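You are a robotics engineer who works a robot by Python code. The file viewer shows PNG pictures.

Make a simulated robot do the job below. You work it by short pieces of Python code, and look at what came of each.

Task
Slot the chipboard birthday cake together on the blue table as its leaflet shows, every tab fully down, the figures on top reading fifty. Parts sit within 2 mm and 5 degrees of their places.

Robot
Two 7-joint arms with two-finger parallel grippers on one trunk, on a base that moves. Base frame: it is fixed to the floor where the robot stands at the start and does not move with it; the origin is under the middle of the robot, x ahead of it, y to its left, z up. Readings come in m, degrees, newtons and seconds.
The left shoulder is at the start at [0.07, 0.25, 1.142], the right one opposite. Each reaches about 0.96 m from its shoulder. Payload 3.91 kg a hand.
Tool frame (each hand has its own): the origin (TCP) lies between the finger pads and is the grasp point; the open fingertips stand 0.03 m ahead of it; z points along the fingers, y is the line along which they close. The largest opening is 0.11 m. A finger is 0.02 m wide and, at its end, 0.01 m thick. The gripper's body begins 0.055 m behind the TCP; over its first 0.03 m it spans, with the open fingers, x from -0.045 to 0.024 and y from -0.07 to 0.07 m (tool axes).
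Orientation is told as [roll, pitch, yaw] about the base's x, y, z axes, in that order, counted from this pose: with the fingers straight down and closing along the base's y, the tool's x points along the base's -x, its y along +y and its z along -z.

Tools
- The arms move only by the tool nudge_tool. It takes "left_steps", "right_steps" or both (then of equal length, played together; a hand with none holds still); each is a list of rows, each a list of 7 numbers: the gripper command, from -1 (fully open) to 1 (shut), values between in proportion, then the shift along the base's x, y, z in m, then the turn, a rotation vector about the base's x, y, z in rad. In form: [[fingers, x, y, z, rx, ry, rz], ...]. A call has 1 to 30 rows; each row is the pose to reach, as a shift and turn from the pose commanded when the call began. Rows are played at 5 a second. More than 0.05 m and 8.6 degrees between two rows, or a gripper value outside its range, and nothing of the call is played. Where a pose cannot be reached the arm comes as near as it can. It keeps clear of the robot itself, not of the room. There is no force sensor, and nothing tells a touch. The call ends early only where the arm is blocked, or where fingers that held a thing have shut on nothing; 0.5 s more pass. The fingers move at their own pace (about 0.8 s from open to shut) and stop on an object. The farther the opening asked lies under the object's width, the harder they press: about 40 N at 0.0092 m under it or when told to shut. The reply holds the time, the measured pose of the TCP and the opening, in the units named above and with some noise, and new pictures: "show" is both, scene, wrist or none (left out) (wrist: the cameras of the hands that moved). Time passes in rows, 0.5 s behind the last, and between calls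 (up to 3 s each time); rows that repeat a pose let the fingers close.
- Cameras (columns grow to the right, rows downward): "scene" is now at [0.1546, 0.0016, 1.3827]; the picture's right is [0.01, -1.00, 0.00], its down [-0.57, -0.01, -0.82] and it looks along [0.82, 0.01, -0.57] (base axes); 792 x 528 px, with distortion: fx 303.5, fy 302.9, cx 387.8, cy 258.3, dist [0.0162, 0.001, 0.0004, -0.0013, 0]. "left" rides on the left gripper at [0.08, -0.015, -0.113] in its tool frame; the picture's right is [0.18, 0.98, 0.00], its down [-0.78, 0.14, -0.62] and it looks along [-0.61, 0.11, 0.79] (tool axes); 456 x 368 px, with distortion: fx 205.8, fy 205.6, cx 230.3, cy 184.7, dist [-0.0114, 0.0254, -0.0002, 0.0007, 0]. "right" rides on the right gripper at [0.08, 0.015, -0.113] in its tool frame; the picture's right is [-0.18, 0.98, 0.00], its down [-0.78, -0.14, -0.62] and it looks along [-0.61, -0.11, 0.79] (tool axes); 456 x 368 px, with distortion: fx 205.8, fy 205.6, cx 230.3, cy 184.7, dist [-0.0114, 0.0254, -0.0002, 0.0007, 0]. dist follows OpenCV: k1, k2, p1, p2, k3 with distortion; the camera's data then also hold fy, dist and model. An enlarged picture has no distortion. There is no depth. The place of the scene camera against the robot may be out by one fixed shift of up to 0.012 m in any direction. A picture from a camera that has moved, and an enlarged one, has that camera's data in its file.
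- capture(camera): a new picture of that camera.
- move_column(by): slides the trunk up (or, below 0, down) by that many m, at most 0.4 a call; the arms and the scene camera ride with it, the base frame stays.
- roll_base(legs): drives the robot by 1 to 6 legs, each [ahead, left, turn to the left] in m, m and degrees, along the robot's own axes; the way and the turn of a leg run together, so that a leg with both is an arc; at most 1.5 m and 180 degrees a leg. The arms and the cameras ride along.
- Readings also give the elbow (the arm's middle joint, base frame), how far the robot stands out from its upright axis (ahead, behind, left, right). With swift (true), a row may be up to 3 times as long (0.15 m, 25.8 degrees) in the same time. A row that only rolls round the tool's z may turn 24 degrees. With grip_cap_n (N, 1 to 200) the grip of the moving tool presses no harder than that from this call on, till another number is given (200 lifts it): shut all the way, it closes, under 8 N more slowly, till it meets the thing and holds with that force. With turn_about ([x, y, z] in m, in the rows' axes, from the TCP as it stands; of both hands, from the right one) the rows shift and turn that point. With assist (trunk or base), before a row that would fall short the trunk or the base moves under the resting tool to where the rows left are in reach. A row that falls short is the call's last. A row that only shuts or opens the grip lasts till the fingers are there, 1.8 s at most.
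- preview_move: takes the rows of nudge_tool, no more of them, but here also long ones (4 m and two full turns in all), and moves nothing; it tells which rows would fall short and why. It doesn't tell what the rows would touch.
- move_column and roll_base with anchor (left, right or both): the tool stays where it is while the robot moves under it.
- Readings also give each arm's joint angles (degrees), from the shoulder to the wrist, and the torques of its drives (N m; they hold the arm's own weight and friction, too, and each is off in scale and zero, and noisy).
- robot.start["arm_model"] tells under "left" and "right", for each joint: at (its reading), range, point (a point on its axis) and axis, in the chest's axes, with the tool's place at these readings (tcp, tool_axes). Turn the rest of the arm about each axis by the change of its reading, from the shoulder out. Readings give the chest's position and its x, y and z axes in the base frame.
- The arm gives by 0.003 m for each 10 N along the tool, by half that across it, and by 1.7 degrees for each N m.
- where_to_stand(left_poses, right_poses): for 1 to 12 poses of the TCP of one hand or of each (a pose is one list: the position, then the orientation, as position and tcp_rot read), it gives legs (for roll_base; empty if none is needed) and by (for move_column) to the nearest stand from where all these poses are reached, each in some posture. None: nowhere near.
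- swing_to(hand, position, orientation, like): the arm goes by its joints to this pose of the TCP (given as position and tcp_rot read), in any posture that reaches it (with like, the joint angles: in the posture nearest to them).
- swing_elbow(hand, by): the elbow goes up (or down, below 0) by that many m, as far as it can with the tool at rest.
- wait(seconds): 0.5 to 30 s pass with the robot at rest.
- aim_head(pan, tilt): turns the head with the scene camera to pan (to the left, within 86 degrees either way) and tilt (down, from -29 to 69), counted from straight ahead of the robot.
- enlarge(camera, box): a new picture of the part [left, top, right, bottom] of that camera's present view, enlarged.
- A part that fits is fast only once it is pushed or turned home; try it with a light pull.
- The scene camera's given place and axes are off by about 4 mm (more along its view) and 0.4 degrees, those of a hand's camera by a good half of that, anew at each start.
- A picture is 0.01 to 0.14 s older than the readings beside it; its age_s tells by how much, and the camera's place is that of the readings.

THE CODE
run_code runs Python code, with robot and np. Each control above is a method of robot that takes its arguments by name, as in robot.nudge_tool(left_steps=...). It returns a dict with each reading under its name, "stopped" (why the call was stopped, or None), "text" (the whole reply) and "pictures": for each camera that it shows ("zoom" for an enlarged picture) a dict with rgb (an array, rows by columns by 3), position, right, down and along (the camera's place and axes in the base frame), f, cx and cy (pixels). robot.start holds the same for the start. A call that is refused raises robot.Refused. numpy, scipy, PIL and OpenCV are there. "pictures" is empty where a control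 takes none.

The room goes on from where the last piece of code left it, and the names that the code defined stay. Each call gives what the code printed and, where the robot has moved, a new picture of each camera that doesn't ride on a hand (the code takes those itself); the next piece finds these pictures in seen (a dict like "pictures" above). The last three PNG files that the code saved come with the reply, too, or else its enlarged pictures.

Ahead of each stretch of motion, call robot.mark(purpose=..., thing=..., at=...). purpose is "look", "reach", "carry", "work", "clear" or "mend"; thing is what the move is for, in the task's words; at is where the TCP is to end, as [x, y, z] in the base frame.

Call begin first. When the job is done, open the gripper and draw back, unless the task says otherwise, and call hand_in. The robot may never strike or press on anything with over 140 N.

Request:
begin()

```text
The code runs in /workdir/runs/start0.
t: 0.0
left_position: [0.5552, 0.2484, 1.0876]
left_tcp_rot: [0.0, 0.0, 0.1]
left_gripper_width: 0.1101
left_joint angles: [86.9, 46.7, -64.6, 105.1, -86.0, 112.8, -121.3]
left_joint torques: [19.93, 0.08, 8.23, -1.05, 0.07, 0.03, 0.13]
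left_elbow: [0.3601, 0.5304, 1.1345]
right_position: [0.4051, -0.124, 1.0921]
right_tcp_rot: [0.0, 0.1, 0.1]
right_gripper_width: 0.11
right_joint angles: [86.1, 34.3, -60.0, 126.9, -75.3, 114.0, -85.1]
right_joint torques: [19.64, -0.33, 6.63, -2.24, -0.27, 0.1, -0.07]
right_elbow: [0.4109, -0.4602, 1.1278]
trunk travel left (down, up): [-0.577, 0.363]
robot x, y, heading: [-0.0032, -0.0009, -0.2]
stands out: [0.611, 0.29, 0.612, 0.542]
chest position: [0.0045, 0.001, 1.1413]
chest axes: [[1.0, 0.0, -0.0039], [0.0, 1.0, -0.0004], [0.0039, 0.0004, 1.0]]
head pan, tilt: [0.6, 34.5]
at 0 s; pictures: scene
```

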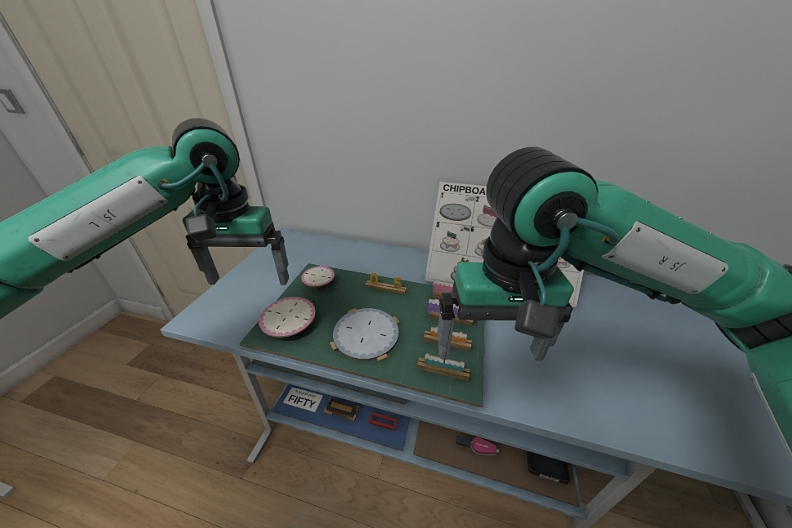

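```python
from PIL import Image
import json
def save(p,name):
    Image.fromarray(p['rgb']).save(name)
print({k:(v if k not in('pictures','text') else None) for k,v in robot.start.items()})
s=robot.start['pictures']['scene']
print({k:v for k,v in s.items() if k!='rgb'})
z=robot.enlarge(camera='scene',box=[230,240,500,420]); save(z['pictures']['zoom'],'z1.png')
print({k:v for k,v in z['pictures']['zoom'].items() if k!='rgb'}, z['pictures']['zoom']['rgb'].shape)
z=robot.enlarge(camera='scene',box=[410,170,590,310]); save(z['pictures']['zoom'],'z2.png')
z=robot.capture(camera='right'); save(z['pictures']['right'],'z3.png')
```

```text
{'stopped': None, 'text': None, 't': 0.0, 'left_position': [0.5552, 0.2484, 1.0876], 'left_tcp_rot': [0.0, 0.0, 0.1], 'left_gripper_width': 0.1101, 'left_joint angles': [86.9, 46.7, -64.6, 105.1, -86.0, 112.8, -121.3], 'left_joint torques': [19.93, 0.08, 8.23, -1.05, 0.07, 0.03, 0.13], 'left_elbow': [0.3601, 0.5304, 1.1345], 'right_position': [0.4051, -0.124, 1.0921], 'right_tcp_rot': [0.0, 0.1, 0.1], 'right_gripper_width': 0.11, 'right_joint angles': [86.1, 34.3, -60.0, 126.9, -75.3, 114.0, -85.1], 'right_joint torques': [19.64, -0.33, 6.63, -2.24, -0.27, 0.1, -0.07], 'right_elbow': [0.4109, -0.4602, 1.1278], 'trunk travel left (down, up)': [-0.577, 0.363], 'robot x, y, heading': [-0.0032, -0.0009, -0.2], 'stands out': [0.611, 0.29, 0.612, 0.542], 'chest position': [0.0045, 0.001, 1.1413], 'chest axes': [[1.0, 0.0, -0.0039], [0.0, 1.0, -0.0004], [0.0039, 0.0004, 1.0]], 'head pan, tilt': [0.6, 34.5], 'pictures': None, 'arm_model': {'left': {'at': [86.91, 46.7, -64.57, 105.06, -86.01, 112.84, -121.3], 'range': [[-66.0, 170.0], [-23.0, 147.0], [-147.0, 147.0], [2.0, 144.0], [-164.0, 164.0], [-115.0, 115.0], [-172.0, 172.0]], 'point': [[0.0656,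 0.1739, 0.0007], [0.0656, 0.2495, 0.0007], [0.1478, 0.3369, -0.0034], [0.3531, 0.5283, -0.005], [0.4263, 0.4459, 0.0427], [0.5462, 0.2478, 0.1411], [0.5466, 0.2478, 0.0861]], 'axis': [[0.0, -1.0, -0.0004], [0.05, -0.0004, 0.9988], [-0.6849, -0.7278, 0.034], [0.267, -0.2941, -0.9177], [-0.4767, 0.7873, -0.391], [0.8541, 0.5201, 0.006], [-0.0067, -0.0005, 1.0]], 'slides': [False, False, False, False, False, False, False], 'tcp': [0.5475, 0.2479, -0.0489], 'tool_axes': [[-1.0, -0.0007, -0.0067], [-0.0007, 1.0, 0.0005], [0.0067, 0.0005, -1.0]]}, 'right': {'at': [86.11, 34.26, -59.99, 126.88, -75.29, 113.99, -85.14], 'range': [[-66.0, 170.0], [-23.0, 147.0], [-147.0, 147.0], [2.0, 144.0], [-164.0, 164.0], [-115.0, 115.0], [-172.0, 172.0]], 'point': [[0.0656, -0.1749, 0.0005], [0.0656, -0.2505, 0.0005], [0.1646, -0.318, -0.0059], [0.4059, -0.4613, -0.0114], [0.4158, -0.354, 0.0415], [0.3956, -0.125, 0.1438], [0.396, -0.1249, 0.0888]], 'axis': [[0.0, -1.0, -0.0004], [-0.064, 0.0004, -0.998], [0.8248, -0.5629, -0.0531], [-0.2256, -0.4138, 0.882], [-0.0803, 0.9101, 0.4065], [-0.9964, -0.0849, -0.0068], [0.0068, 0.0005, -1.0]], 'slides': [False, False, False, False, False, False, False], 'tcp': [0.3969, -0.1249, -0.0462], 'tool_axes': [[-1.0, -0.0001, -0.0068], [-0.0001, 1.0, 0.0005], [0.0068, 0.0005, -1.0]]}}}
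{'position': array([0.1546, 0.0016, 1.3827]), 'right': array([ 1.020e-02, -9.999e-01,  4.000e-04]), 'down': array([-0.5701, -0.0061, -0.8215]), 'along': array([ 0.8215,  0.0081, -0.5701]), 'f': 303.5, 'cx': 387.8, 'cy': 258.3, 'fy': 302.9, 'dist': array([ 0.0162,  0.001 ,  0.0004, -0.0013,  0.    ]), 'model': 'radial', 'age_s': 0.102}
{'position': array([0.1546, 0.0016, 1.3827]), 'right': array([ 1.020e-02, -9.999e-01,  4.000e-04]), 'down': array([-0.5701, -0.0061, -0.8215]), 'along': array([ 0.8215,  0.0081, -0.5701]), 'f': 885.9, 'cx': 461.0, 'cy': 53.5, 'age_s': 0.102} (524, 792, 3)
at 0 s; pictures: z1.png, z2.png, z3.png
```

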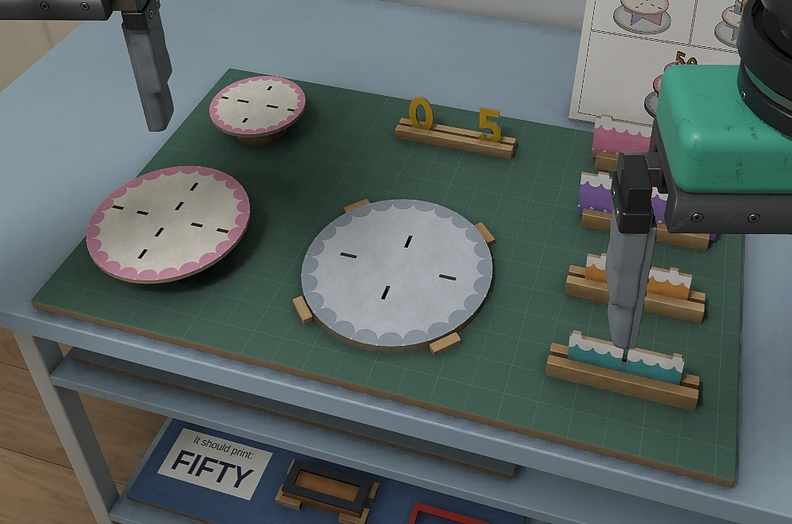

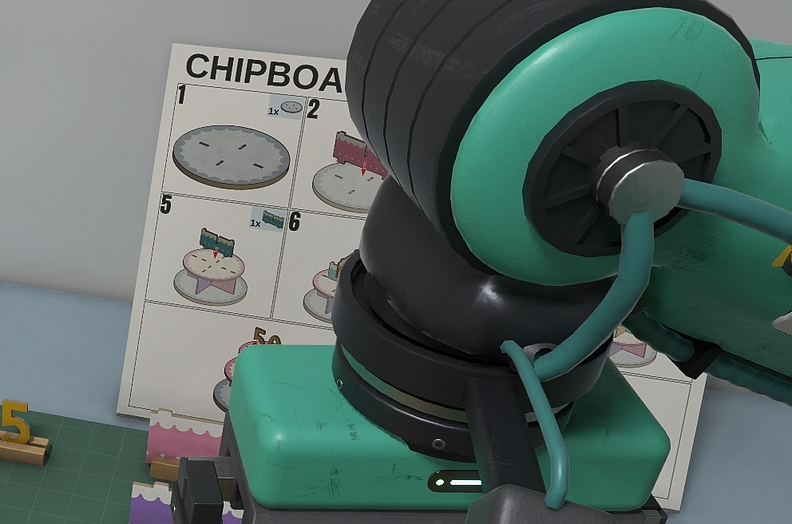

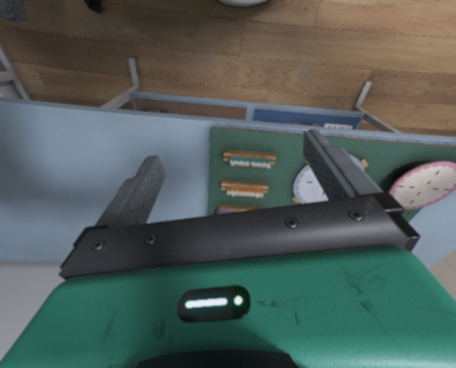

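```python
import cv2
def ray(p,u,v):
    fy=p.get('fy',p['f'])
    if 'dist' in p and p['dist'] is not None:
        K=np.array([[p['f'],0,p['cx']],[0,fy,p['cy']],[0,0,1]])
        x,y=cv2.undistortPoints(np.array([[[u,v]]],float),K,np.array(p['dist'],float))[0,0]
    else:
        x=(u-p['cx'])/p['f']; y=(v-p['cy'])/fy
    d=np.array(p['along'])+x*np.array(p['right'])+y*np.array(p['down'])
    return np.array(p['position']),d/np.linalg.norm(d)
def onz(p,u,v,z):
    o,d=ray(p,u,v); return o+d*(z-o[2])/d[2]
def proj(p,X):
    X=np.atleast_2d(X)-np.array(p['position'])
    M=np.linalg.inv(np.array([p['right'],p['down'],p['along']]).T)
    c=X@M.T
    x=c[:,0]/c[:,2]; y=c[:,1]/c[:,2]
    if 'dist' in p and p['dist'] is not None:
        k1,k2,p1,p2,k3=p['dist']; r2=x*x+y*y; g=1+k1*r2+k2*r2*r2+k3*r2**3
        x,y=x*g+2*p1*x*y+p2*(r2+2*x*x), y*g+p1*(r2+2*y*y)+2*p2*x*y
    return np.stack([p['f']*x+p['cx'],p.get('fy',p['f'])*y+p['cy']],1)
def tri(obs):
    A=np.zeros((3,3));b=np.zeros(3);R=[]
    for p,u,v in obs:
        o,d=ray(p,u,v);P=np.eye(3)-np.outer(d,d);A+=P;b+=P@o;R.append((o,P))
    X=np.linalg.solve(A,b)
    return X,[round(float(np.linalg.norm(P@(X-o)))*1000,1) for o,P in R]
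np.set_printoptions(precision=4,suppress=True,linewidth=160)
L0=robot.capture(camera='left')['pictures']['left']; save(L0,'z1.png')
R0=robot.enlarge(camera='right',box=[190,110,330,223])['pictures']['zoom']; save(R0,'z2.png')
print({k:v for k,v in R0.items() if k!='rgb'},R0['rgb'].shape)
S0=robot.enlarge(camera='scene',box=[320,290,500,410])['pictures']['zoom']; save(S0,'z3.png')
```

```text
{'position': array([ 0.3246, -0.1091,  1.2051]), 'right': array([0.1777, 0.9841, 0.0017]), 'down': array([ 0.7759, -0.1412,  0.6148]), 'along': array([ 0.6053, -0.108 , -0.7887]), 'f': 669.6, 'cx': 131.2, 'cy': 245.5, 'age_s': 0.106} (373, 456, 3)
at 0 s; pictures: z1.png, z2.png, z3.png
```

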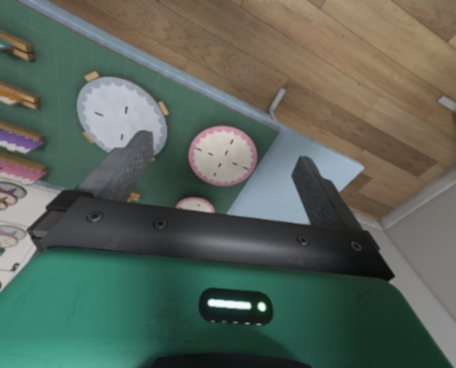

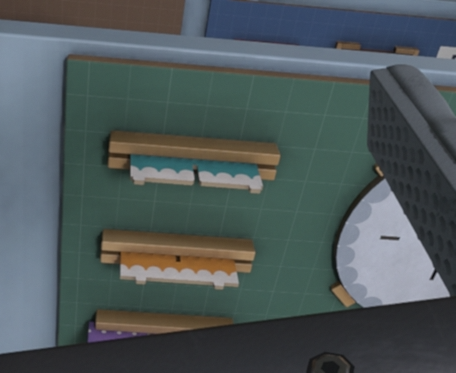

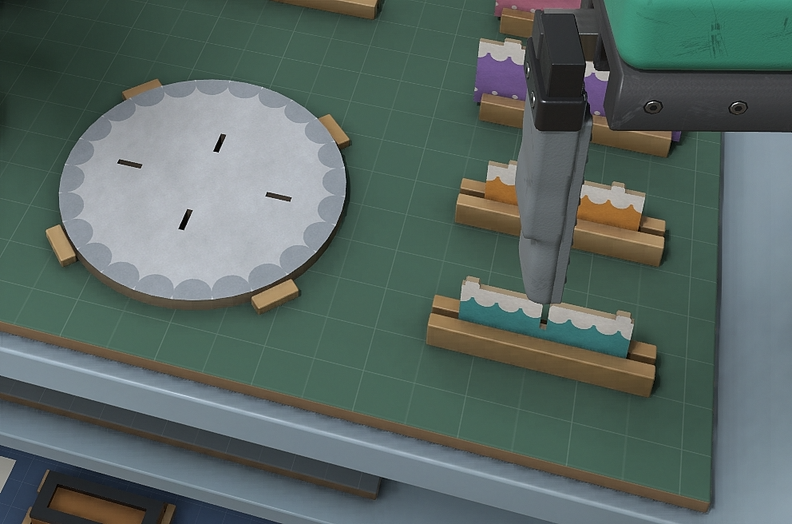

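```python
print(tri([(S0,709,499),(R0,66,60)]))
print(tri([(S0,278.5,197),(R0,390,238)]))
print(tri([(S0,278.5,197),(L0,101,114)]))
print(tri([(S0,186,219.5),(L0,126,109)]))
print(tri([(S0,471,279),(R0,255,191)]))
print(tri([(S0,623,313),(R0,139,183)]))
for uv in [(278.5,197),(186,219.5),(130,163.5),(220,143)]: print(onz(S0,*uv,0.75))
for uv in [(425,281),(576,306),(241,343),(482,404),(308,263)]: print(onz(s,*uv,0.74))
```

```text
(array([ 0.4722, -0.1738,  0.8264]), [0.4, 0.4])
(array([0.6301, 0.0169, 0.8384]), [1.1, 1.1])
(array([0.652 , 0.0179, 0.8104]), [0.7, 0.7])
(array([0.6319, 0.0674, 0.8149]), [0.8, 0.8])
(array([ 0.5551, -0.075 ,  0.8681]), [0.6, 0.6])
(array([ 0.5378, -0.1426,  0.867 ]), [0.6, 0.6])
[0.7055 0.0193 0.75  ]
[0.6875 0.0745 0.75  ]
[0.7316 0.1132 0.75  ]
[0.7495 0.0577 0.75  ]
[ 0.9483 -0.1154  0.74  ]
[ 0.8343 -0.5599  0.74  ]
[0.6845 0.3932 0.74  ]
[ 0.5229 -0.2013  0.74  ]
[1.0477 0.2997 0.74  ]
at 0 s; pictures: none, as the robot has not moved
```

```python
from scipy.spatial.transform import Rotation as Rot, Slerp
RB=np.diag([-1.,1,-1])
def Rof(rpy): return Rot.from_euler('xyz',rpy,degrees=True).as_matrix()@RB
def rpyof(R): return Rot.from_matrix(R@RB).as_euler('xyz',degrees=True)
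cmd={h:dict(p=np.array(robot.start[h+'_position']),R=Rof([0,0,0]),g=-1.0) for h in('left','right')}
def gw(w): return float(np.clip(1-2*w/0.11,-1,1))
last=robot.start
def show(r,hs=('left','right')):
    print('t',r['t'],'stopped',r['stopped'],'chest',r.get('chest position'))
    for h in hs: print(' ',h,r[h+'_position'],r[h+'_tcp_rot'],'w',r[h+'_gripper_width'],'| cmd',cmd[h]['p'],rpyof(cmd[h]['R']).round(1),'\n     q',r[h+'_joint angles'],'tq',r[h+'_joint torques'],'elb',r[h+'_elbow'])
def plan(h,wps,step=0.035,ang=7.0):
    """wps: list of (pos, R or rpy or None, grip or None, [nrows]) -> absolute poses"""
    p,R,g=cmd[h]['p'].copy(),cmd[h]['R'].copy(),cmd[h]['g']; out=[]
    for w in wps:
        p1=p if w[0] is None else np.array(w[0],float)
        R1=R if w[1] is None else (np.array(w[1]) if np.ndim(w[1])==2 else Rof(w[1]))
        g1=g if w[2] is None else w[2]
        rv=Rot.from_matrix(R1@R.T).as_rotvec()
        n=w[3] if len(w)>3 else max(1,int(np.ceil(max(np.linalg.norm(p1-p)/step,np.degrees(np.linalg.norm(rv))/ang))))
        for i in range(1,n+1):
            a=i/n; out.append((p+(p1-p)*a,Rot.from_rotvec(rv*a).as_matrix()@R,g+(g1-g)*a))
        p,R,g=p1,R1,g1
    return out
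def rows(h,poses):
    return [[float(g)]+list(map(float,p-cmd[h]['p']))+list(map(float,Rot.from_matrix(R@cmd[h]['R'].T).as_rotvec())) for p,R,g in poses]
def play(h,poses,quiet=False,**kw):
    global last
    for i in range(0,len(poses),30):
        ch=poses[i:i+30]
        r=robot.nudge_tool(**{h+'_steps':rows(h,ch)},**kw); last=r
        cmd[h]=dict(p=ch[-1][0].copy(),R=ch[-1][1].copy(),g=ch[-1][2])
        if r['stopped']: print('STOPPED',r['text']); break
    if not quiet: show(r,(h,))
    return r
def go(h,wps,step=0.035,ang=7.0,**kw): return play(h,plan(h,wps,step,ang),**kw)
def prev(h,wps):
    r=robot.preview_move(**{h+'_steps':rows(h,plan(h,[tuple(w[:3])+(1,) for w in wps]))}); print(r['text']); return r
prev('right',[([0.44,-0.38,1.04],[0,0,-50],gw(0.07))])
robot.mark(purpose='look',thing='leaflet',at=[0.44,-0.38,1.04])
r=go('right',[([0.44,-0.38,1.04],[0,0,-50],gw(0.07))])
print(r['text'])
Z=robot.enlarge(camera='scene',box=[415,175,600,312])['pictures']['zoom']; save(Z,'z1.png')
```

```text
every row is in reach
t 2.8 stopped None chest [0.0047, -0.0009, 1.1415]
  right [0.4395, -0.3775, 1.0415] [0.0, 0.2, -49.9] w 0.07 | cmd [ 0.44 -0.38  1.04] [  0.   0. -50.] 
     q [90.2, 76.4, -74.4, 123.8, -80.9, 103.0, -81.7] tq [12.26, -0.37, 8.23, -1.19, -0.15, 0.1, -0.16] elb [0.1823, -0.6344, 1.1443]
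t: 2.8
left_position: [0.5566, 0.2487, 1.0883]
left_tcp_rot: [0.0, 0.0, 0.1]
left_gripper_width: 0.1101
left_joint angles: [87.0, 46.7, -64.6, 104.8, -86.0, 112.9, -121.4]
left_joint torques: [20.45, 0.52, 8.2, -1.0, 0.05, 0.09, 0.08]
left_elbow: [0.3582, 0.5286, 1.1331]
right_position: [0.4395, -0.3775, 1.0415]
right_tcp_rot: [0.0, 0.2, -49.9]
right_gripper_width: 0.07
right_joint angles: [90.2, 76.4, -74.4, 123.8, -80.9, 103.0, -81.7]
right_joint torques: [12.26, -0.37, 8.23, -1.19, -0.15, 0.1, -0.16]
right_elbow: [0.1823, -0.6344, 1.1443]
right joints allow a turn about the tool's z of: [250.0, -90.0]
trunk travel left (down, up): [-0.577, 0.363]
robot x, y, heading: [-0.0032, -0.0009, -0.2]
stands out: [0.611, 0.29, 0.611, 0.711]
chest position: [0.0047, -0.0009, 1.1415]
chest axes: [[1.0, -0.0001, -0.0034], [0.0001, 1.0, 0.0005], [0.0034, -0.0005, 1.0]]
head pan, tilt: [0.6, 34.5]
at 3 s; pictures: scene, z1.png
```

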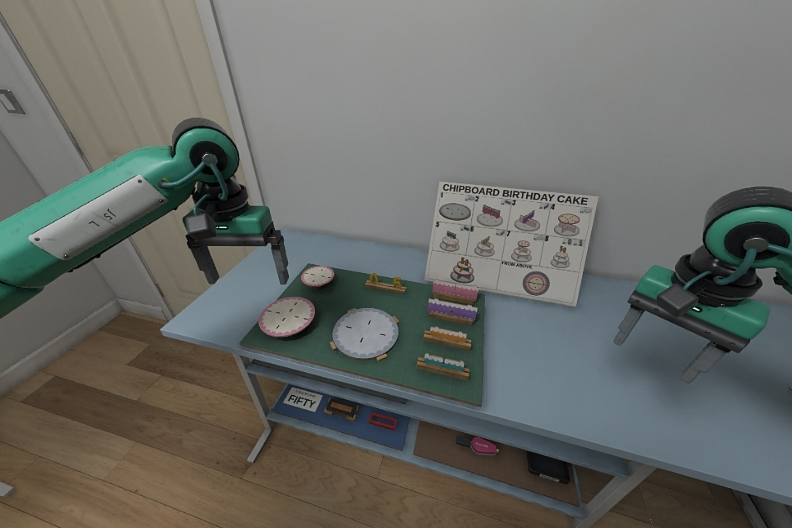

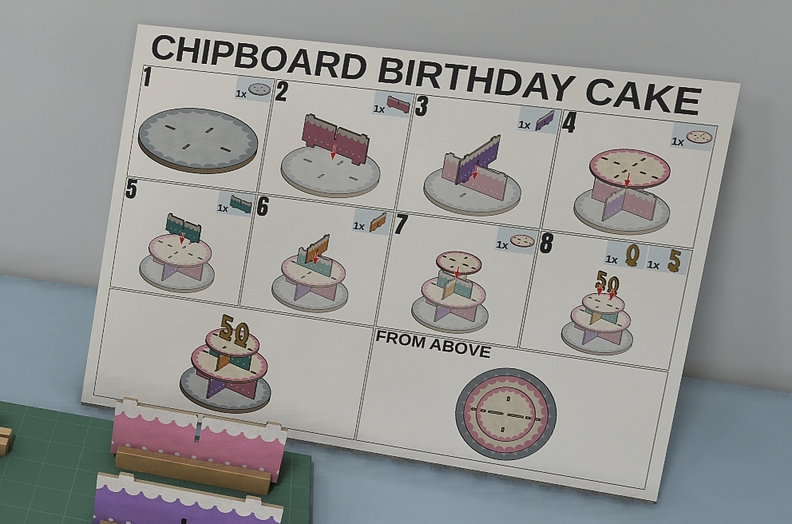

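```python
def zoom(cam,box,name=None):
    p=robot.enlarge(camera=cam,box=[float(b) for b in box])['pictures']['zoom']
    if name: save(p,name)
    return p
zoom('scene',[432,190,552,262],'z1.png');zoom('scene',[495,195,600,275],'z2.png');zoom('scene',[435,245,560,305],'z3.png');
```

```text
at 3 s; pictures: z1.png, z2.png, z3.png
```

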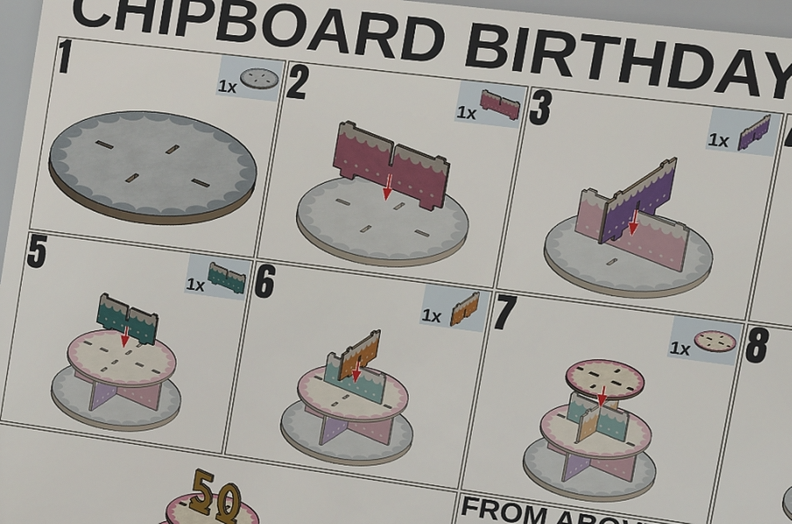

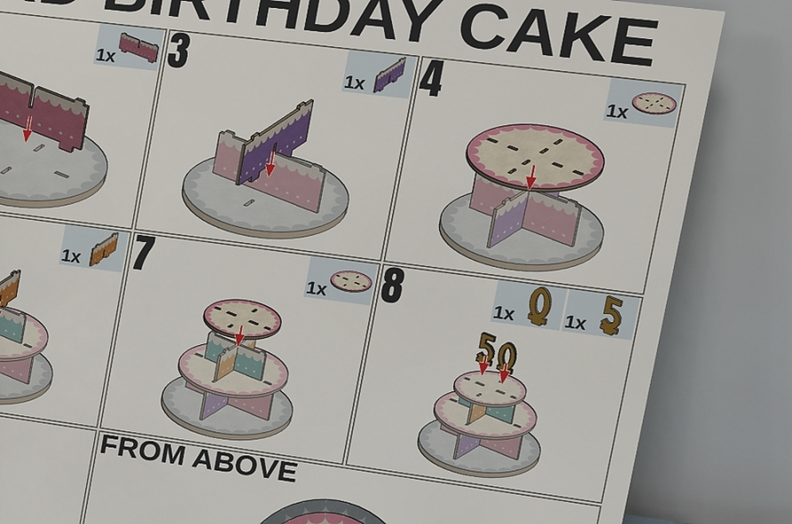

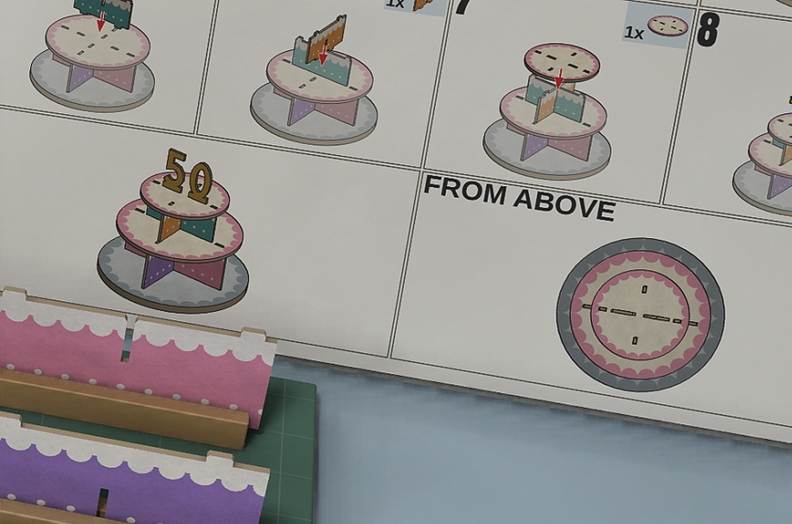

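```python
A1=zoom('scene',[385,275,517,385],'z1.png');A2=zoom('scene',[240,255,372,345],'z2.png');A3=zoom('scene',[305,268,437,368],'z3.png');
for a in (A1,A2,A3): print({k:v for k,v in a.items() if k!='rgb'},a['rgb'].shape)
```

```text
{'position': array([0.1538, 0.0003, 1.3819]), 'right': array([ 0.0101, -0.9999, -0.0005]), 'down': array([-0.5697, -0.0054, -0.8218]), 'along': array([ 0.8218,  0.0086, -0.5697]), 'f': 1446.8, 'cx': 95.0, 'cy': -79.4, 'age_s': 0.123} (524, 792, 3)
{'position': array([0.1538, 0.0003, 1.3819]), 'right': array([ 0.0101, -0.9999, -0.0005]), 'down': array([-0.5697, -0.0054, -0.8218]), 'along': array([ 0.8218,  0.0086, -0.5697]), 'f': 1765.3, 'cx': 869.1, 'cy': 19.4, 'age_s': 0.123} (524, 792, 3)
{'position': array([0.1538, 0.0003, 1.3819]), 'right': array([ 0.0101, -0.9999, -0.0005]), 'down': array([-0.5697, -0.0054, -0.8218]), 'along': array([ 0.8218,  0.0086, -0.5697]), 'f': 1590.9, 'cx': 483.6, 'cy': -51.0, 'age_s': 0.123} (524, 792, 3)
at 3 s; pictures: z1.png, z2.png, z3.png
```

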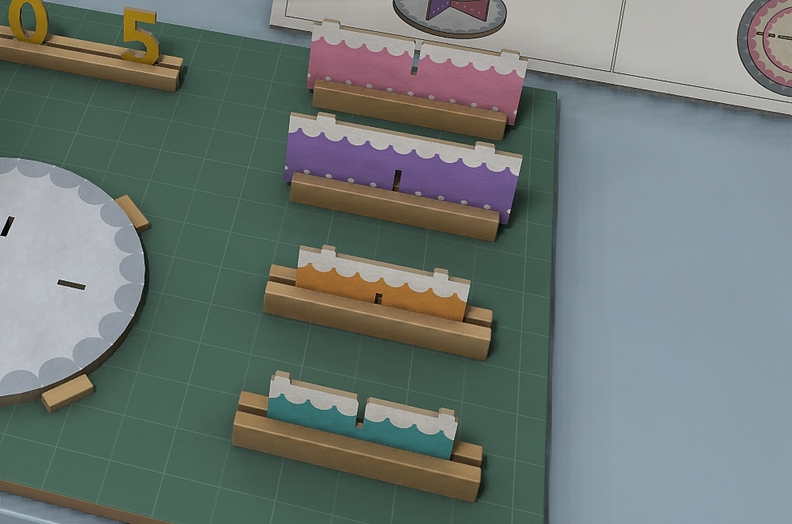

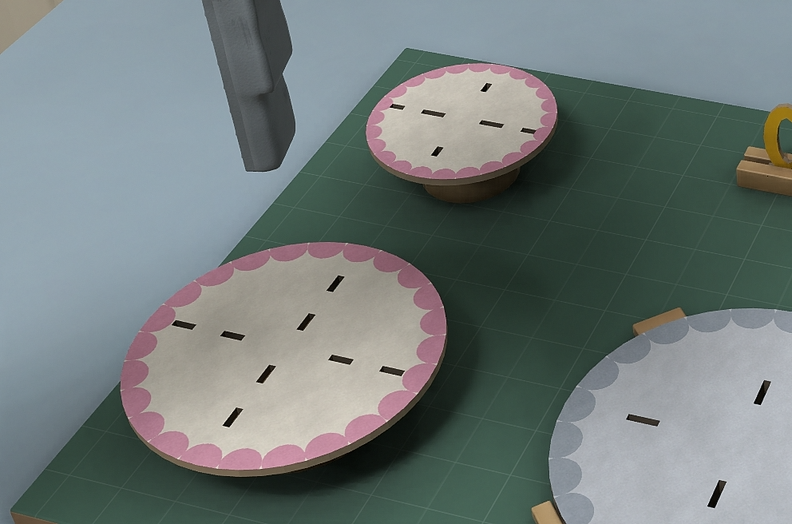

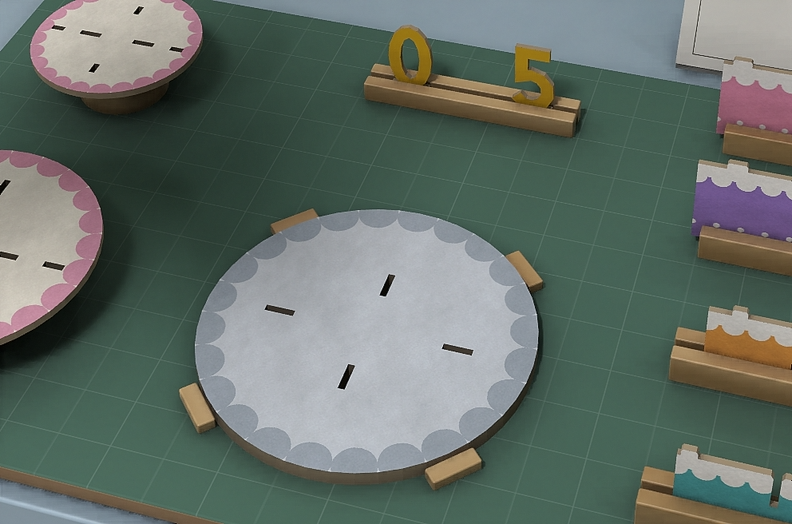

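```python
for i in range(3):
    r=robot.capture(camera='right'); print(r.keys(), r['text'][:300]); print(r['pictures']['right']['position'],r['pictures']['right']['along'])
B1=zoom('left',[70,65,180,165],'z1.png');B2=zoom('left',[170,115,280,215],'z2.png');B3=zoom('left',[0,20,150,190],'z3.png');
for a in (B1,B2,B3): print({k:v for k,v in a.items() if k!='rgb'},a['rgb'].shape)
```

```text
dict_keys(['stopped', 'text', 'taken', 'pictures']) taken
[ 0.3991 -0.3075  1.1544] [ 0.3042 -0.5319 -0.7903]
dict_keys(['stopped', 'text', 'taken', 'pictures']) taken
[ 0.3991 -0.3075  1.1544] [ 0.3042 -0.5319 -0.7903]
dict_keys(['stopped', 'text', 'taken', 'pictures']) taken
[ 0.3991 -0.3075  1.1544] [ 0.3042 -0.5319 -0.7903]
{'position': array([0.4768, 0.2343, 1.2012]), 'right': array([-0.1788,  0.9839,  0.0011]), 'down': array([0.7765, 0.1404, 0.6142]), 'along': array([ 0.6042,  0.1107, -0.7892]), 'f': 764.7, 'cx': 619.2, 'cy': 445.5, 'age_s': 0.123} (373, 456, 3)
{'position': array([0.4768, 0.2343, 1.2012]), 'right': array([-0.1788,  0.9839,  0.0011]), 'down': array([0.7765, 0.1404, 0.6142]), 'along': array([ 0.6042,  0.1107, -0.7892]), 'f': 764.1, 'cx': 247.9, 'cy': 259.5, 'age_s': 0.123} (373, 456, 3)
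{'position': array([0.4768, 0.2343, 1.2012]), 'right': array([-0.1788,  0.9839,  0.0011]), 'down': array([0.7765, 0.1404, 0.6142]), 'along': array([ 0.6042,  0.1107, -0.7892]), 'f': 453.3, 'cx': 498.0, 'cy': 360.7, 'age_s': 0.123} (373, 456, 3)
at 3 s; pictures: z1.png, z2.png, z3.png
```

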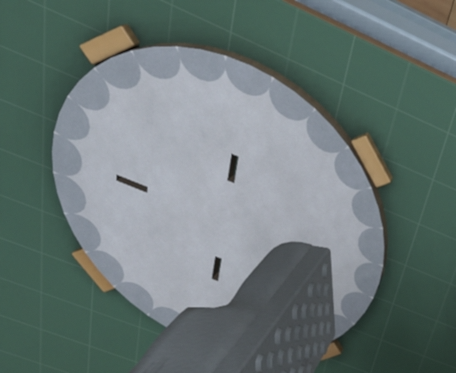

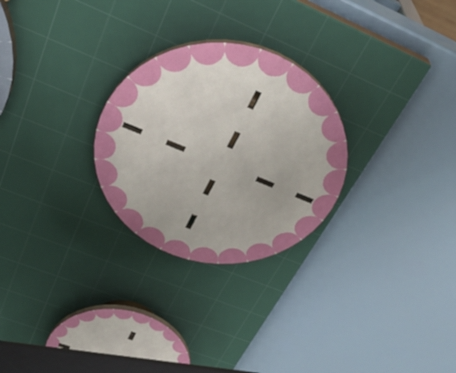

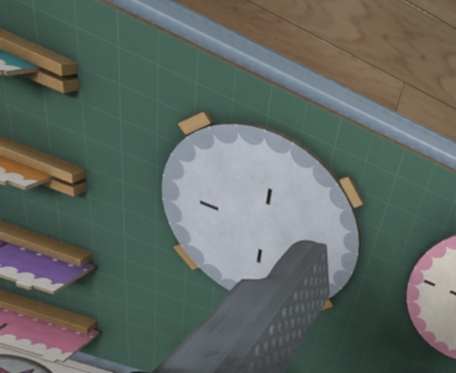

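```python
from scipy import ndimage as ndi
from scipy.optimize import least_squares
def blob(p,u,v,rad=25):
    g=p['rgb'].astype(float).mean(2); H,W=g.shape
    u0,u1,v0,v1=max(0,int(u-rad)),min(W,int(u+rad+1)),max(0,int(v-rad)),min(H,int(v+rad+1))
    k=6; sub=cv2.resize(g[v0:v1,u0:u1],None,fx=k,fy=k,interpolation=cv2.INTER_CUBIC)
    bg=np.percentile(sub,65); m=sub<bg*0.66
    lab,n=ndi.label(m); best=None
    for i in range(1,n+1):
        yy,xx=np.nonzero(lab==i)
        if len(yy)<6*k*k: continue
        c=np.array([(xx.mean()+.5)/k-.5+u0,(yy.mean()+.5)/k-.5+v0]); d=np.hypot(c[0]-u,c[1]-v)
        if best is None or d<best[0]: best=(d,c)
    return tuple(best[1])
for a,b in [((457,350),(132,184)),((346,377),(233,168)),((387,285),(217,268))]:
    print(tri([(A3,*blob(A3,*a)),(B1,*blob(B1,*b))]))
for a,b in [((392,371),(132,128)),((341,360),(175,146)),((232,335),(265,182)),((184,325),(304,198)),((232,417),(254,100)),((266,374),(233,140)),((305,322),(209,187)),((335,283),(191,221))]:
    print(tri([(A2,*blob(A2,*a,18)),(B2,*blob(B2,*b,14))]))
print('mat corner',tri([(A2,11,511),(B2,430,63)]))
print('small',tri([(A2,*blob(A2,437,151,12)),(B2,*blob(B2,131,336,9))]))
def ortho(p,c,z,half,res=0.0002,yaw=0):
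    n=int(2*half/res); t=(np.arange(n)-n/2+.5)*res
    ca,sa=np.cos(np.radians(yaw)),np.sin(np.radians(yaw))
    b,a=np.meshgrid(-t,-t)
    X=np.stack([c[0]+a*ca-b*sa,c[1]+a*sa+b*ca,np.full_like(a,z)],-1).reshape(-1,3)
    uv=proj(p,X).reshape(n,n,2).astype(np.float32)
    return cv2.remap(p['rgb'],uv[...,0],uv[...,1],cv2.INTER_CUBIC)
for z in (0.81,0.82,0.83):
    P=[onz(A3,*blob(A3,*a),z) for a in [(457,350),(279,310),(346,377),(387,285)]]
    print(z,np.mean(P,0),np.linalg.norm(P[0]-P[1]),np.linalg.norm(P[2]-P[3]),np.degrees(np.arctan2(*(P[1]-P[0])[1::-1])),np.degrees(np.arctan2(*(P[3]-P[2])[1::-1])),(P[0]+P[1]-P[2]-P[3])/2)
A0=zoom('scene',[230,245,500,425])
Image.fromarray(ortho(A0,[0.67,0.08],0.81,0.32,0.0007)).save('z1.png')
```

```text
(array([0.6501, 0.0172, 0.8153]), [1.0, 1.0])
(array([0.634 , 0.0674, 0.8142]), [0.5, 0.5])
(array([0.6912, 0.052 , 0.8136]), [1.2, 1.2])
(array([0.6812, 0.2083, 0.8338]), [0.3, 0.3])
(array([0.6888, 0.2324, 0.8323]), [0.5, 0.5])
(array([0.7056, 0.2852, 0.8289]), [1.1, 1.1])
(array([0.7133, 0.3097, 0.8273]), [1.3, 1.3])
(array([0.6547, 0.2691, 0.8326]), [1.4, 1.4])
(array([0.6806, 0.2628, 0.8314]), [1.0, 1.0])
(array([0.7135, 0.2545, 0.8302]), [0.5, 0.5])
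(array([0.7391, 0.2479, 0.8294]), [0.0, 0.0])
mat corner (array([0.6317, 0.3624, 0.8003]), [3.2, 3.2])
small (array([0.8369, 0.222 , 0.829 ]), [1.5, 1.5])
0.81 [0.6651 0.0604 0.81  ] 0.08825028337489435 0.05816295665285627 74.73376567060791 -15.23276560953489 [ 0.     -0.0001  0.    ]
0.82 [0.6562 0.0594 0.82  ] 0.08670717647902275 0.05714594394691369 74.73376567060808 -15.232765609534887 [ 0.     -0.0001  0.    ]
0.83 [0.6472 0.0583 0.83  ] 0.08516406958315122 0.05612893124097123 74.73376567060798 -15.232765609534862 [ 0. -0.  0.]
at 3 s; pictures: z1.png
```

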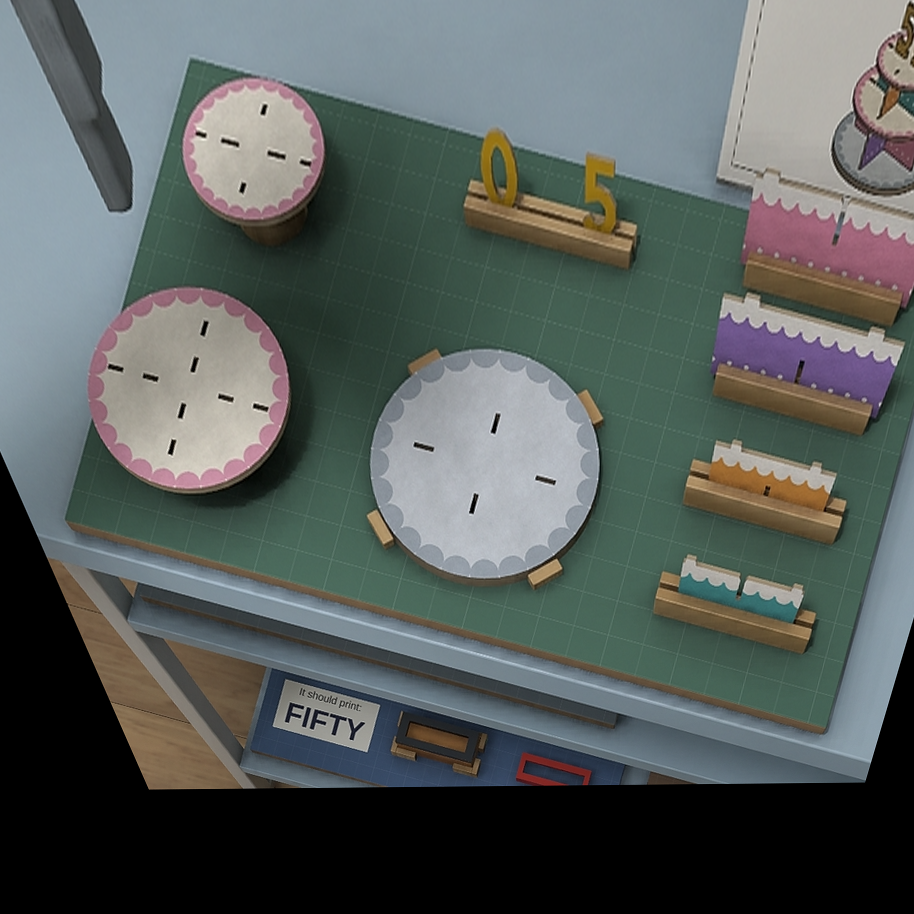

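```python
zm=0.803; ya=np.radians(-15.2); ex=np.array([np.cos(ya),np.sin(ya),0]); ey=np.array([-np.sin(ya),np.cos(ya),0]); ez=np.array([0,0,1.])
def onplane(p,u,v,X0,n):
    o,d=ray(p,u,v); return o+d*((np.array(X0)-o)@n)/(d@n)
C0=np.array([0.6625,0.060,zm])
def loc(X): return np.array([(X-C0)@ex,(X-C0)@ey,X[2]-zm])*1000
for nm,bl,br,tl,back,pts in [('teal',(232,444),(477,502),(234,416),(240,391),[(270,375),(457,416),(275,374),(454,412),(360,424)]),
    ('orange',(263,311),(489,360),(265,285),(270,264),[(299,248),(470,282),(322,247),(447,272),(378,294)]),
    ('purple',(290,201),(495,241),(292,177),None,[(290,114),(521,156),(318,115),(494,146),(397,170)]),
    ('pink',(313,106),(504,140),(315,85),None,[(312,23),(528,59),(324,21),(518,53),(414,75)])]:
    a,b=onz(A1,*bl,zm),onz(A1,*br,zm); t=onplane(A1,*tl,a,ex)
    print(nm,loc(a),loc(b),loc(t), loc(onz(A1,*back,t[2])) if back else '', (a+b)/2+ex*0.011)
    for q in pts: print('    ',loc(onplane(A1,*q,a+ex*0.009,ex)))
a=onz(A3,364,98,zm); b=onz(A3,573,137,zm); print('digit rack',loc(a),loc(b))
for q in [(408,27),(388,55),(431,60),(515,46),(551,52),(535,107)]: X=onplane(A3,*q,a+ex*0.009,ex); print(loc(X),X)
a=onz(Z,81,402,zm-0.006); b=onz(Z,657,502,zm-0.006); print('leaflet',loc(a),loc(b))
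print(loc(onplane(Z,137,24,a,ey)),loc(onplane(Z,740,83,b,ey)))
sc=seen['scene']
print('mat',loc(onz(A2,11,511,zm)),loc(onz(A2,407,48,zm)),loc(onz(S0,709,499,zm)))
print('table',loc(onz(sc,161,331,zm-0.006)),loc(onz(S0,0,343,zm-0.006)),loc(onz(S0,650,514,zm-0.006)))
for q in [(121,380),(447,325),(330,242),(240,469)]: print('big',loc(onz(A2,*q,zm+0.034)))
for q in [(366,130),(557,112),(480,63),(450,179)]: print('small',loc(onz(A2,*q,zm+0.034)))
for q in [(392,371),(341,360),(232,335),(184,325),(232,417),(266,374),(305,322),(335,283)]: print('bigslot',loc(onz(A2,*blob(A2,*q,18),zm+0.034)))
for q in [(397,106),(433,113),(491,124),(528,131),(437,151),(486,87)]: print('smallslot',loc(onz(A2,*blob(A2,*q,15),zm+0.034)))
zoom('scene',[600,260,792,390],'z1.png');zoom('scene',[175,195,310,290],'z2.png');zoom('scene',[350,258,422,306],'z3.png');
```

```text
teal [ -62.5185 -139.7598    0.    ] [ -62.1881 -250.43      0.    ] [ -62.5185 -139.5646   20.5434] [ -48.4431 -139.5726   20.5434] [ 0.5618 -0.1148  0.803 ]
     [ -53.5185 -152.9068   42.9703]
     [ -53.5185 -234.9355   43.9511]
     [ -53.5185 -155.0632   44.4188]
     [ -53.5185 -233.3528   46.1356]
     [ -53.5185 -195.0571   23.5197]
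orange [  17.9985 -139.5579    0.    ] [  18.0842 -251.2009    0.    ] [  17.9985 -139.2834   19.2897] [  32.2015 -139.2687   19.2897] [ 0.6393 -0.1362  0.803 ]
     [  26.9985 -153.1573   40.54  ]
     [  26.9985 -235.5474   41.4163]
     [  26.9985 -164.1574   44.5026]
     [  26.9985 -224.2233   44.968 ]
     [  26.9985 -194.0996   19.8559]
purple [  97.4003 -140.0781    0.    ] [  98.0329 -249.8972    0.    ] [  97.4003 -139.7709   18.1889]  [ 0.7163 -0.1567  0.803 ]
     [ 106.4003 -134.3697   54.7255]
     [ 106.4003 -254.0301   55.352 ]
     [ 106.4003 -149.0868   57.6551]
     [ 106.4003 -239.9523   58.7312]
     [ 106.4003 -193.8773   29.351 ]
pink [ 177.7497 -140.4234    0.    ] [ 178.7091 -250.7578    0.    ] [ 177.7497 -140.196    16.3853]  [ 0.7938 -0.1784  0.803 ]
     [ 186.7497 -133.7878   54.539 ]
     [ 186.7497 -254.7958   55.2043]
     [ 186.7497 -140.4662   57.4661]
     [ 186.7497 -248.8789   58.2102]
     [ 186.7497 -195.0803   29.4715]
digit rack [168.4353  61.1438   0.    ] [168.2661 -59.5321   0.    ]
[177.4353  36.6435  48.7754] [0.8433 0.0488 0.8518]
[177.4353  48.9687  26.5987] [0.8466 0.0607 0.8296]
[177.4353  23.8959  28.4986] [0.84   0.0365 0.8315]
[177.4353 -23.8223  48.5069] [ 0.8275 -0.0095  0.8515]
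[177.4353 -43.7431  48.6847] [ 0.8223 -0.0287  0.8517]
[177.4353 -35.6605   8.3668] [ 0.8244 -0.0209  0.8114]
leaflet [ 253.904  -101.3032   -6.    ] [ 253.1666 -521.1749   -6.    ]
[ 397.006  -101.3032  256.3963] [ 406.0321 -521.1749  252.9701]
mat [-108.3827  279.2562    0.    ] [230.6262 278.9338   0.    ] [-107.3344 -278.706     0.    ]
table [-122.8116  495.6054   -6.    ] [-116.8366   68.9301   -6.    ] [-118.0586 -254.1328   -6.    ]
big [-58.7916 252.3934  34.    ]
big [  7.6491 135.9426  34.    ]
big [ 41.6723 212.2312  34.    ]
big [-87.4828 177.9504  34.    ]
small [120.4519 237.4637  34.    ]
small [159.682  152.0963  34.    ]
small [187.3626 208.1116  34.    ]
small [ 97.3942 179.888   34.    ]
bigslot [-23.1835 145.9797  34.    ]
bigslot [-23.1431 170.0553  34.    ]
bigslot [-23.0883 222.1578  34.    ]
bigslot [-23.0846 246.1589  34.    ]
bigslot [-64.1914 196.128   34.    ]
bigslot [-39.1493 196.1245  34.    ]
bigslot [ -7.1074 196.1026  34.    ]
bigslot [ 17.8788 196.0585  34.    ]
smallslot [142.0281 232.0411  34.    ]
smallslot [142.0369 211.8872  34.    ]
smallslot [141.9966 179.9115  34.    ]
smallslot [141.9528 159.8138  34.    ]
smallslot [114.991  195.9504  34.    ]
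smallslot [169.0225 195.9358  34.    ]
at 3 s; pictures: z1.png, z2.png, z3.png
```

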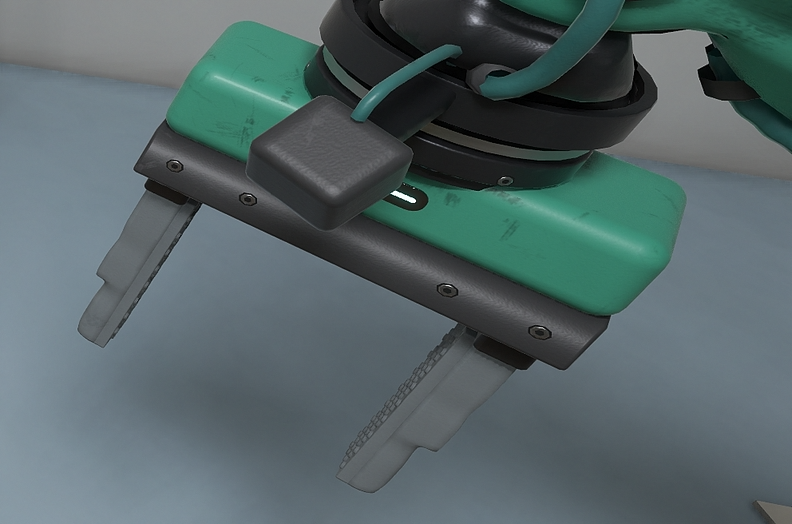

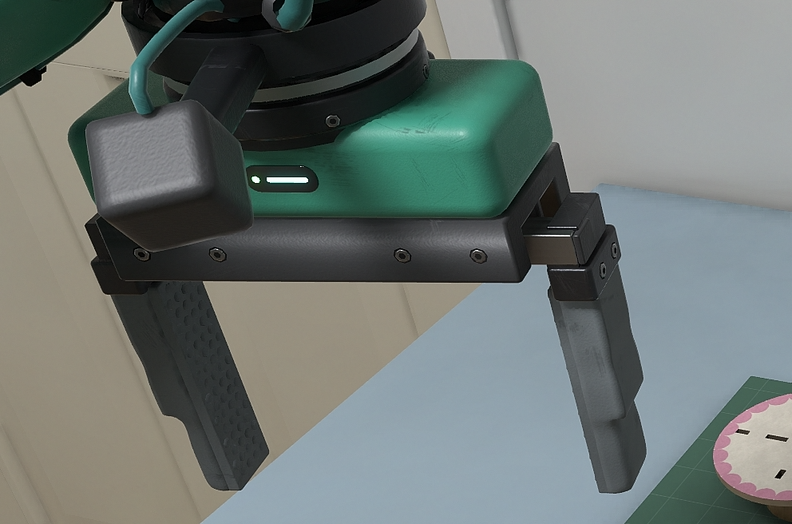

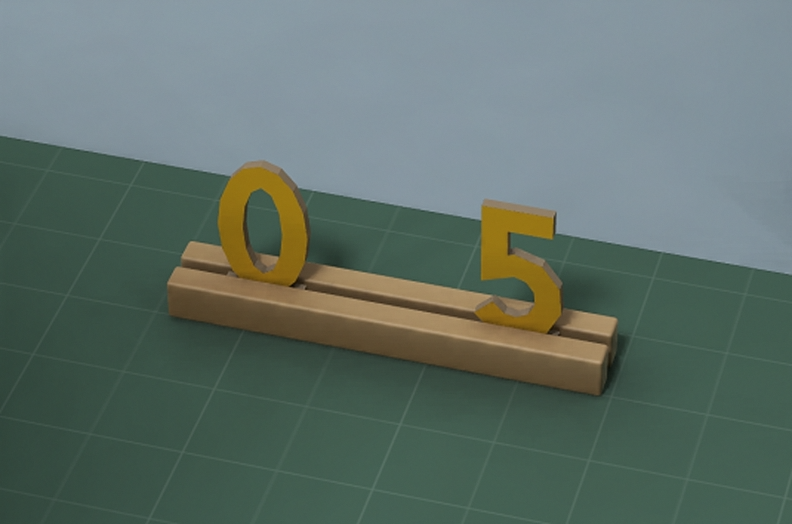

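```python
def W(a,b,c): return C0+(a*ex+b*ey+c*ez)/1000
RH1=np.array([-ey,-ez,ex]).T; RH2=np.array([ey,ez,ex]).T
print(np.linalg.det(RH1),np.linalg.det(RH2),rpyof(RH1),rpyof(RH2))
P=lambda X,r:[float(x) for x in list(X)+list(r)]
rp=[P(W(189,-195,65),[0,0,-105.2]),P(W(189,-195,150),[0,0,-105.2]),P(W(179,36,60),[0,0,-105.2]),P(W(179,36,130),[0,0,-105.2]),P(W(0,0,65),[0,0,-105.2]),P(W(-20,0,65),[0,0,-15.2]),P(W(0,0,210),[0,0,-105.2]),P(W(-52,-195,55),[0,0,-105.2])]
for RH in (RH1,RH2):
    lp=[P(W(-93,214,35),rpyof(RH)),P(W(-140,214,35),rpyof(RH)),P(W(-70,18,58),rpyof(RH)),P(W(-130,18,58),rpyof(RH)),P(W(142,196,60),[0,0,0]),P(W(142,196,140),[0,0,0])]
    print(robot.where_to_stand(left_poses=lp,right_poses=rp)['text'])
AM=robot.start['arm_model']
def fk(h,q,full=False):
    m=AM[h]; T=np.eye(4); pts=[]
    for i in range(7):
        R=Rot.from_rotvec(np.radians(q[i]-m['at'][i])*np.array(m['axis'][i])/np.linalg.norm(m['axis'][i])).as_matrix(); c=np.array(m['point'][i])
        pts.append(T[:3,:3]@c+T[:3,3])
        Ti=np.eye(4);Ti[:3,:3]=R;Ti[:3,3]=c-R@c;T=T@Ti
    p=T[:3,:3]@m['tcp']+T[:3,3]; R=T[:3,:3]@np.array(m['tool_axes']).T
    return (p,R,pts) if full else (p,R)
print(fk('right',last['right_joint angles'])[0]+last['chest position'])
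for h in AM:
    pt=np.array(AM[h]['point']); print(np.linalg.norm(pt[3]-pt[1]),np.linalg.norm(pt[5]-pt[3]))
    q=list(AM[h]['at']);
    for e in (2,20,30,40,50): q[3]=e; pts=fk(h,q,True)[2]; print(e,np.linalg.norm(pts[5]-pts[1]))
for dx,dy in [(0.1,0),(0.12,0.05),(0.13,0.08)]:
    print(dx,dy,[np.linalg.norm(X+[0,0,0.19]-np.array([0.07+dx,sy+dy,1.142])).round(3) for X,sy in [(W(179,36,60),-.25),(W(142,196,60),.25),(W(179,36,60),.25),(W(179,-34,60),.25)]], loc(np.array([dx,dy,0])))
zoom('right',[0,0,456,200],'z1.png');
```

```text
0.9999999999999999 0.9999999999999999 [-90.   -0.   74.8] [  90.     0.  -105.2]
legs: [[0.225, 0.075, 0.0]]
by: 0.0
legs: [[0.225, 0.075, 0.0]]
by: 0.0
[ 0.4368 -0.3792  1.0457]
0.4005223838938343 0.37055778226883856
2 0.7706247084695365
20 0.7652935866216724
30 0.7541745087077014
40 0.7373252002744298
50 0.7148745642602513
0.40047763982524665 0.37052775874419985
2 0.77054535778315
20 0.7652357614920388
30 0.7541292811145671
40 0.7372929049587549
50 0.7148554363772754
0.1 0 [np.float64(0.743), np.float64(0.688), np.float64(0.71), np.float64(0.715)] [-527.0904 -205.3824 -803.    ]
0.12 0.05 [np.float64(0.706), np.float64(0.673), np.float64(0.707), np.float64(0.718)] [-520.8996 -151.8878 -803.    ]
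0.13 0.08 [np.float64(0.686), np.float64(0.668), np.float64(0.709), np.float64(0.723)] [-519.1151 -120.3154 -803.    ]
at 3 s; pictures: scene, z1.png
```

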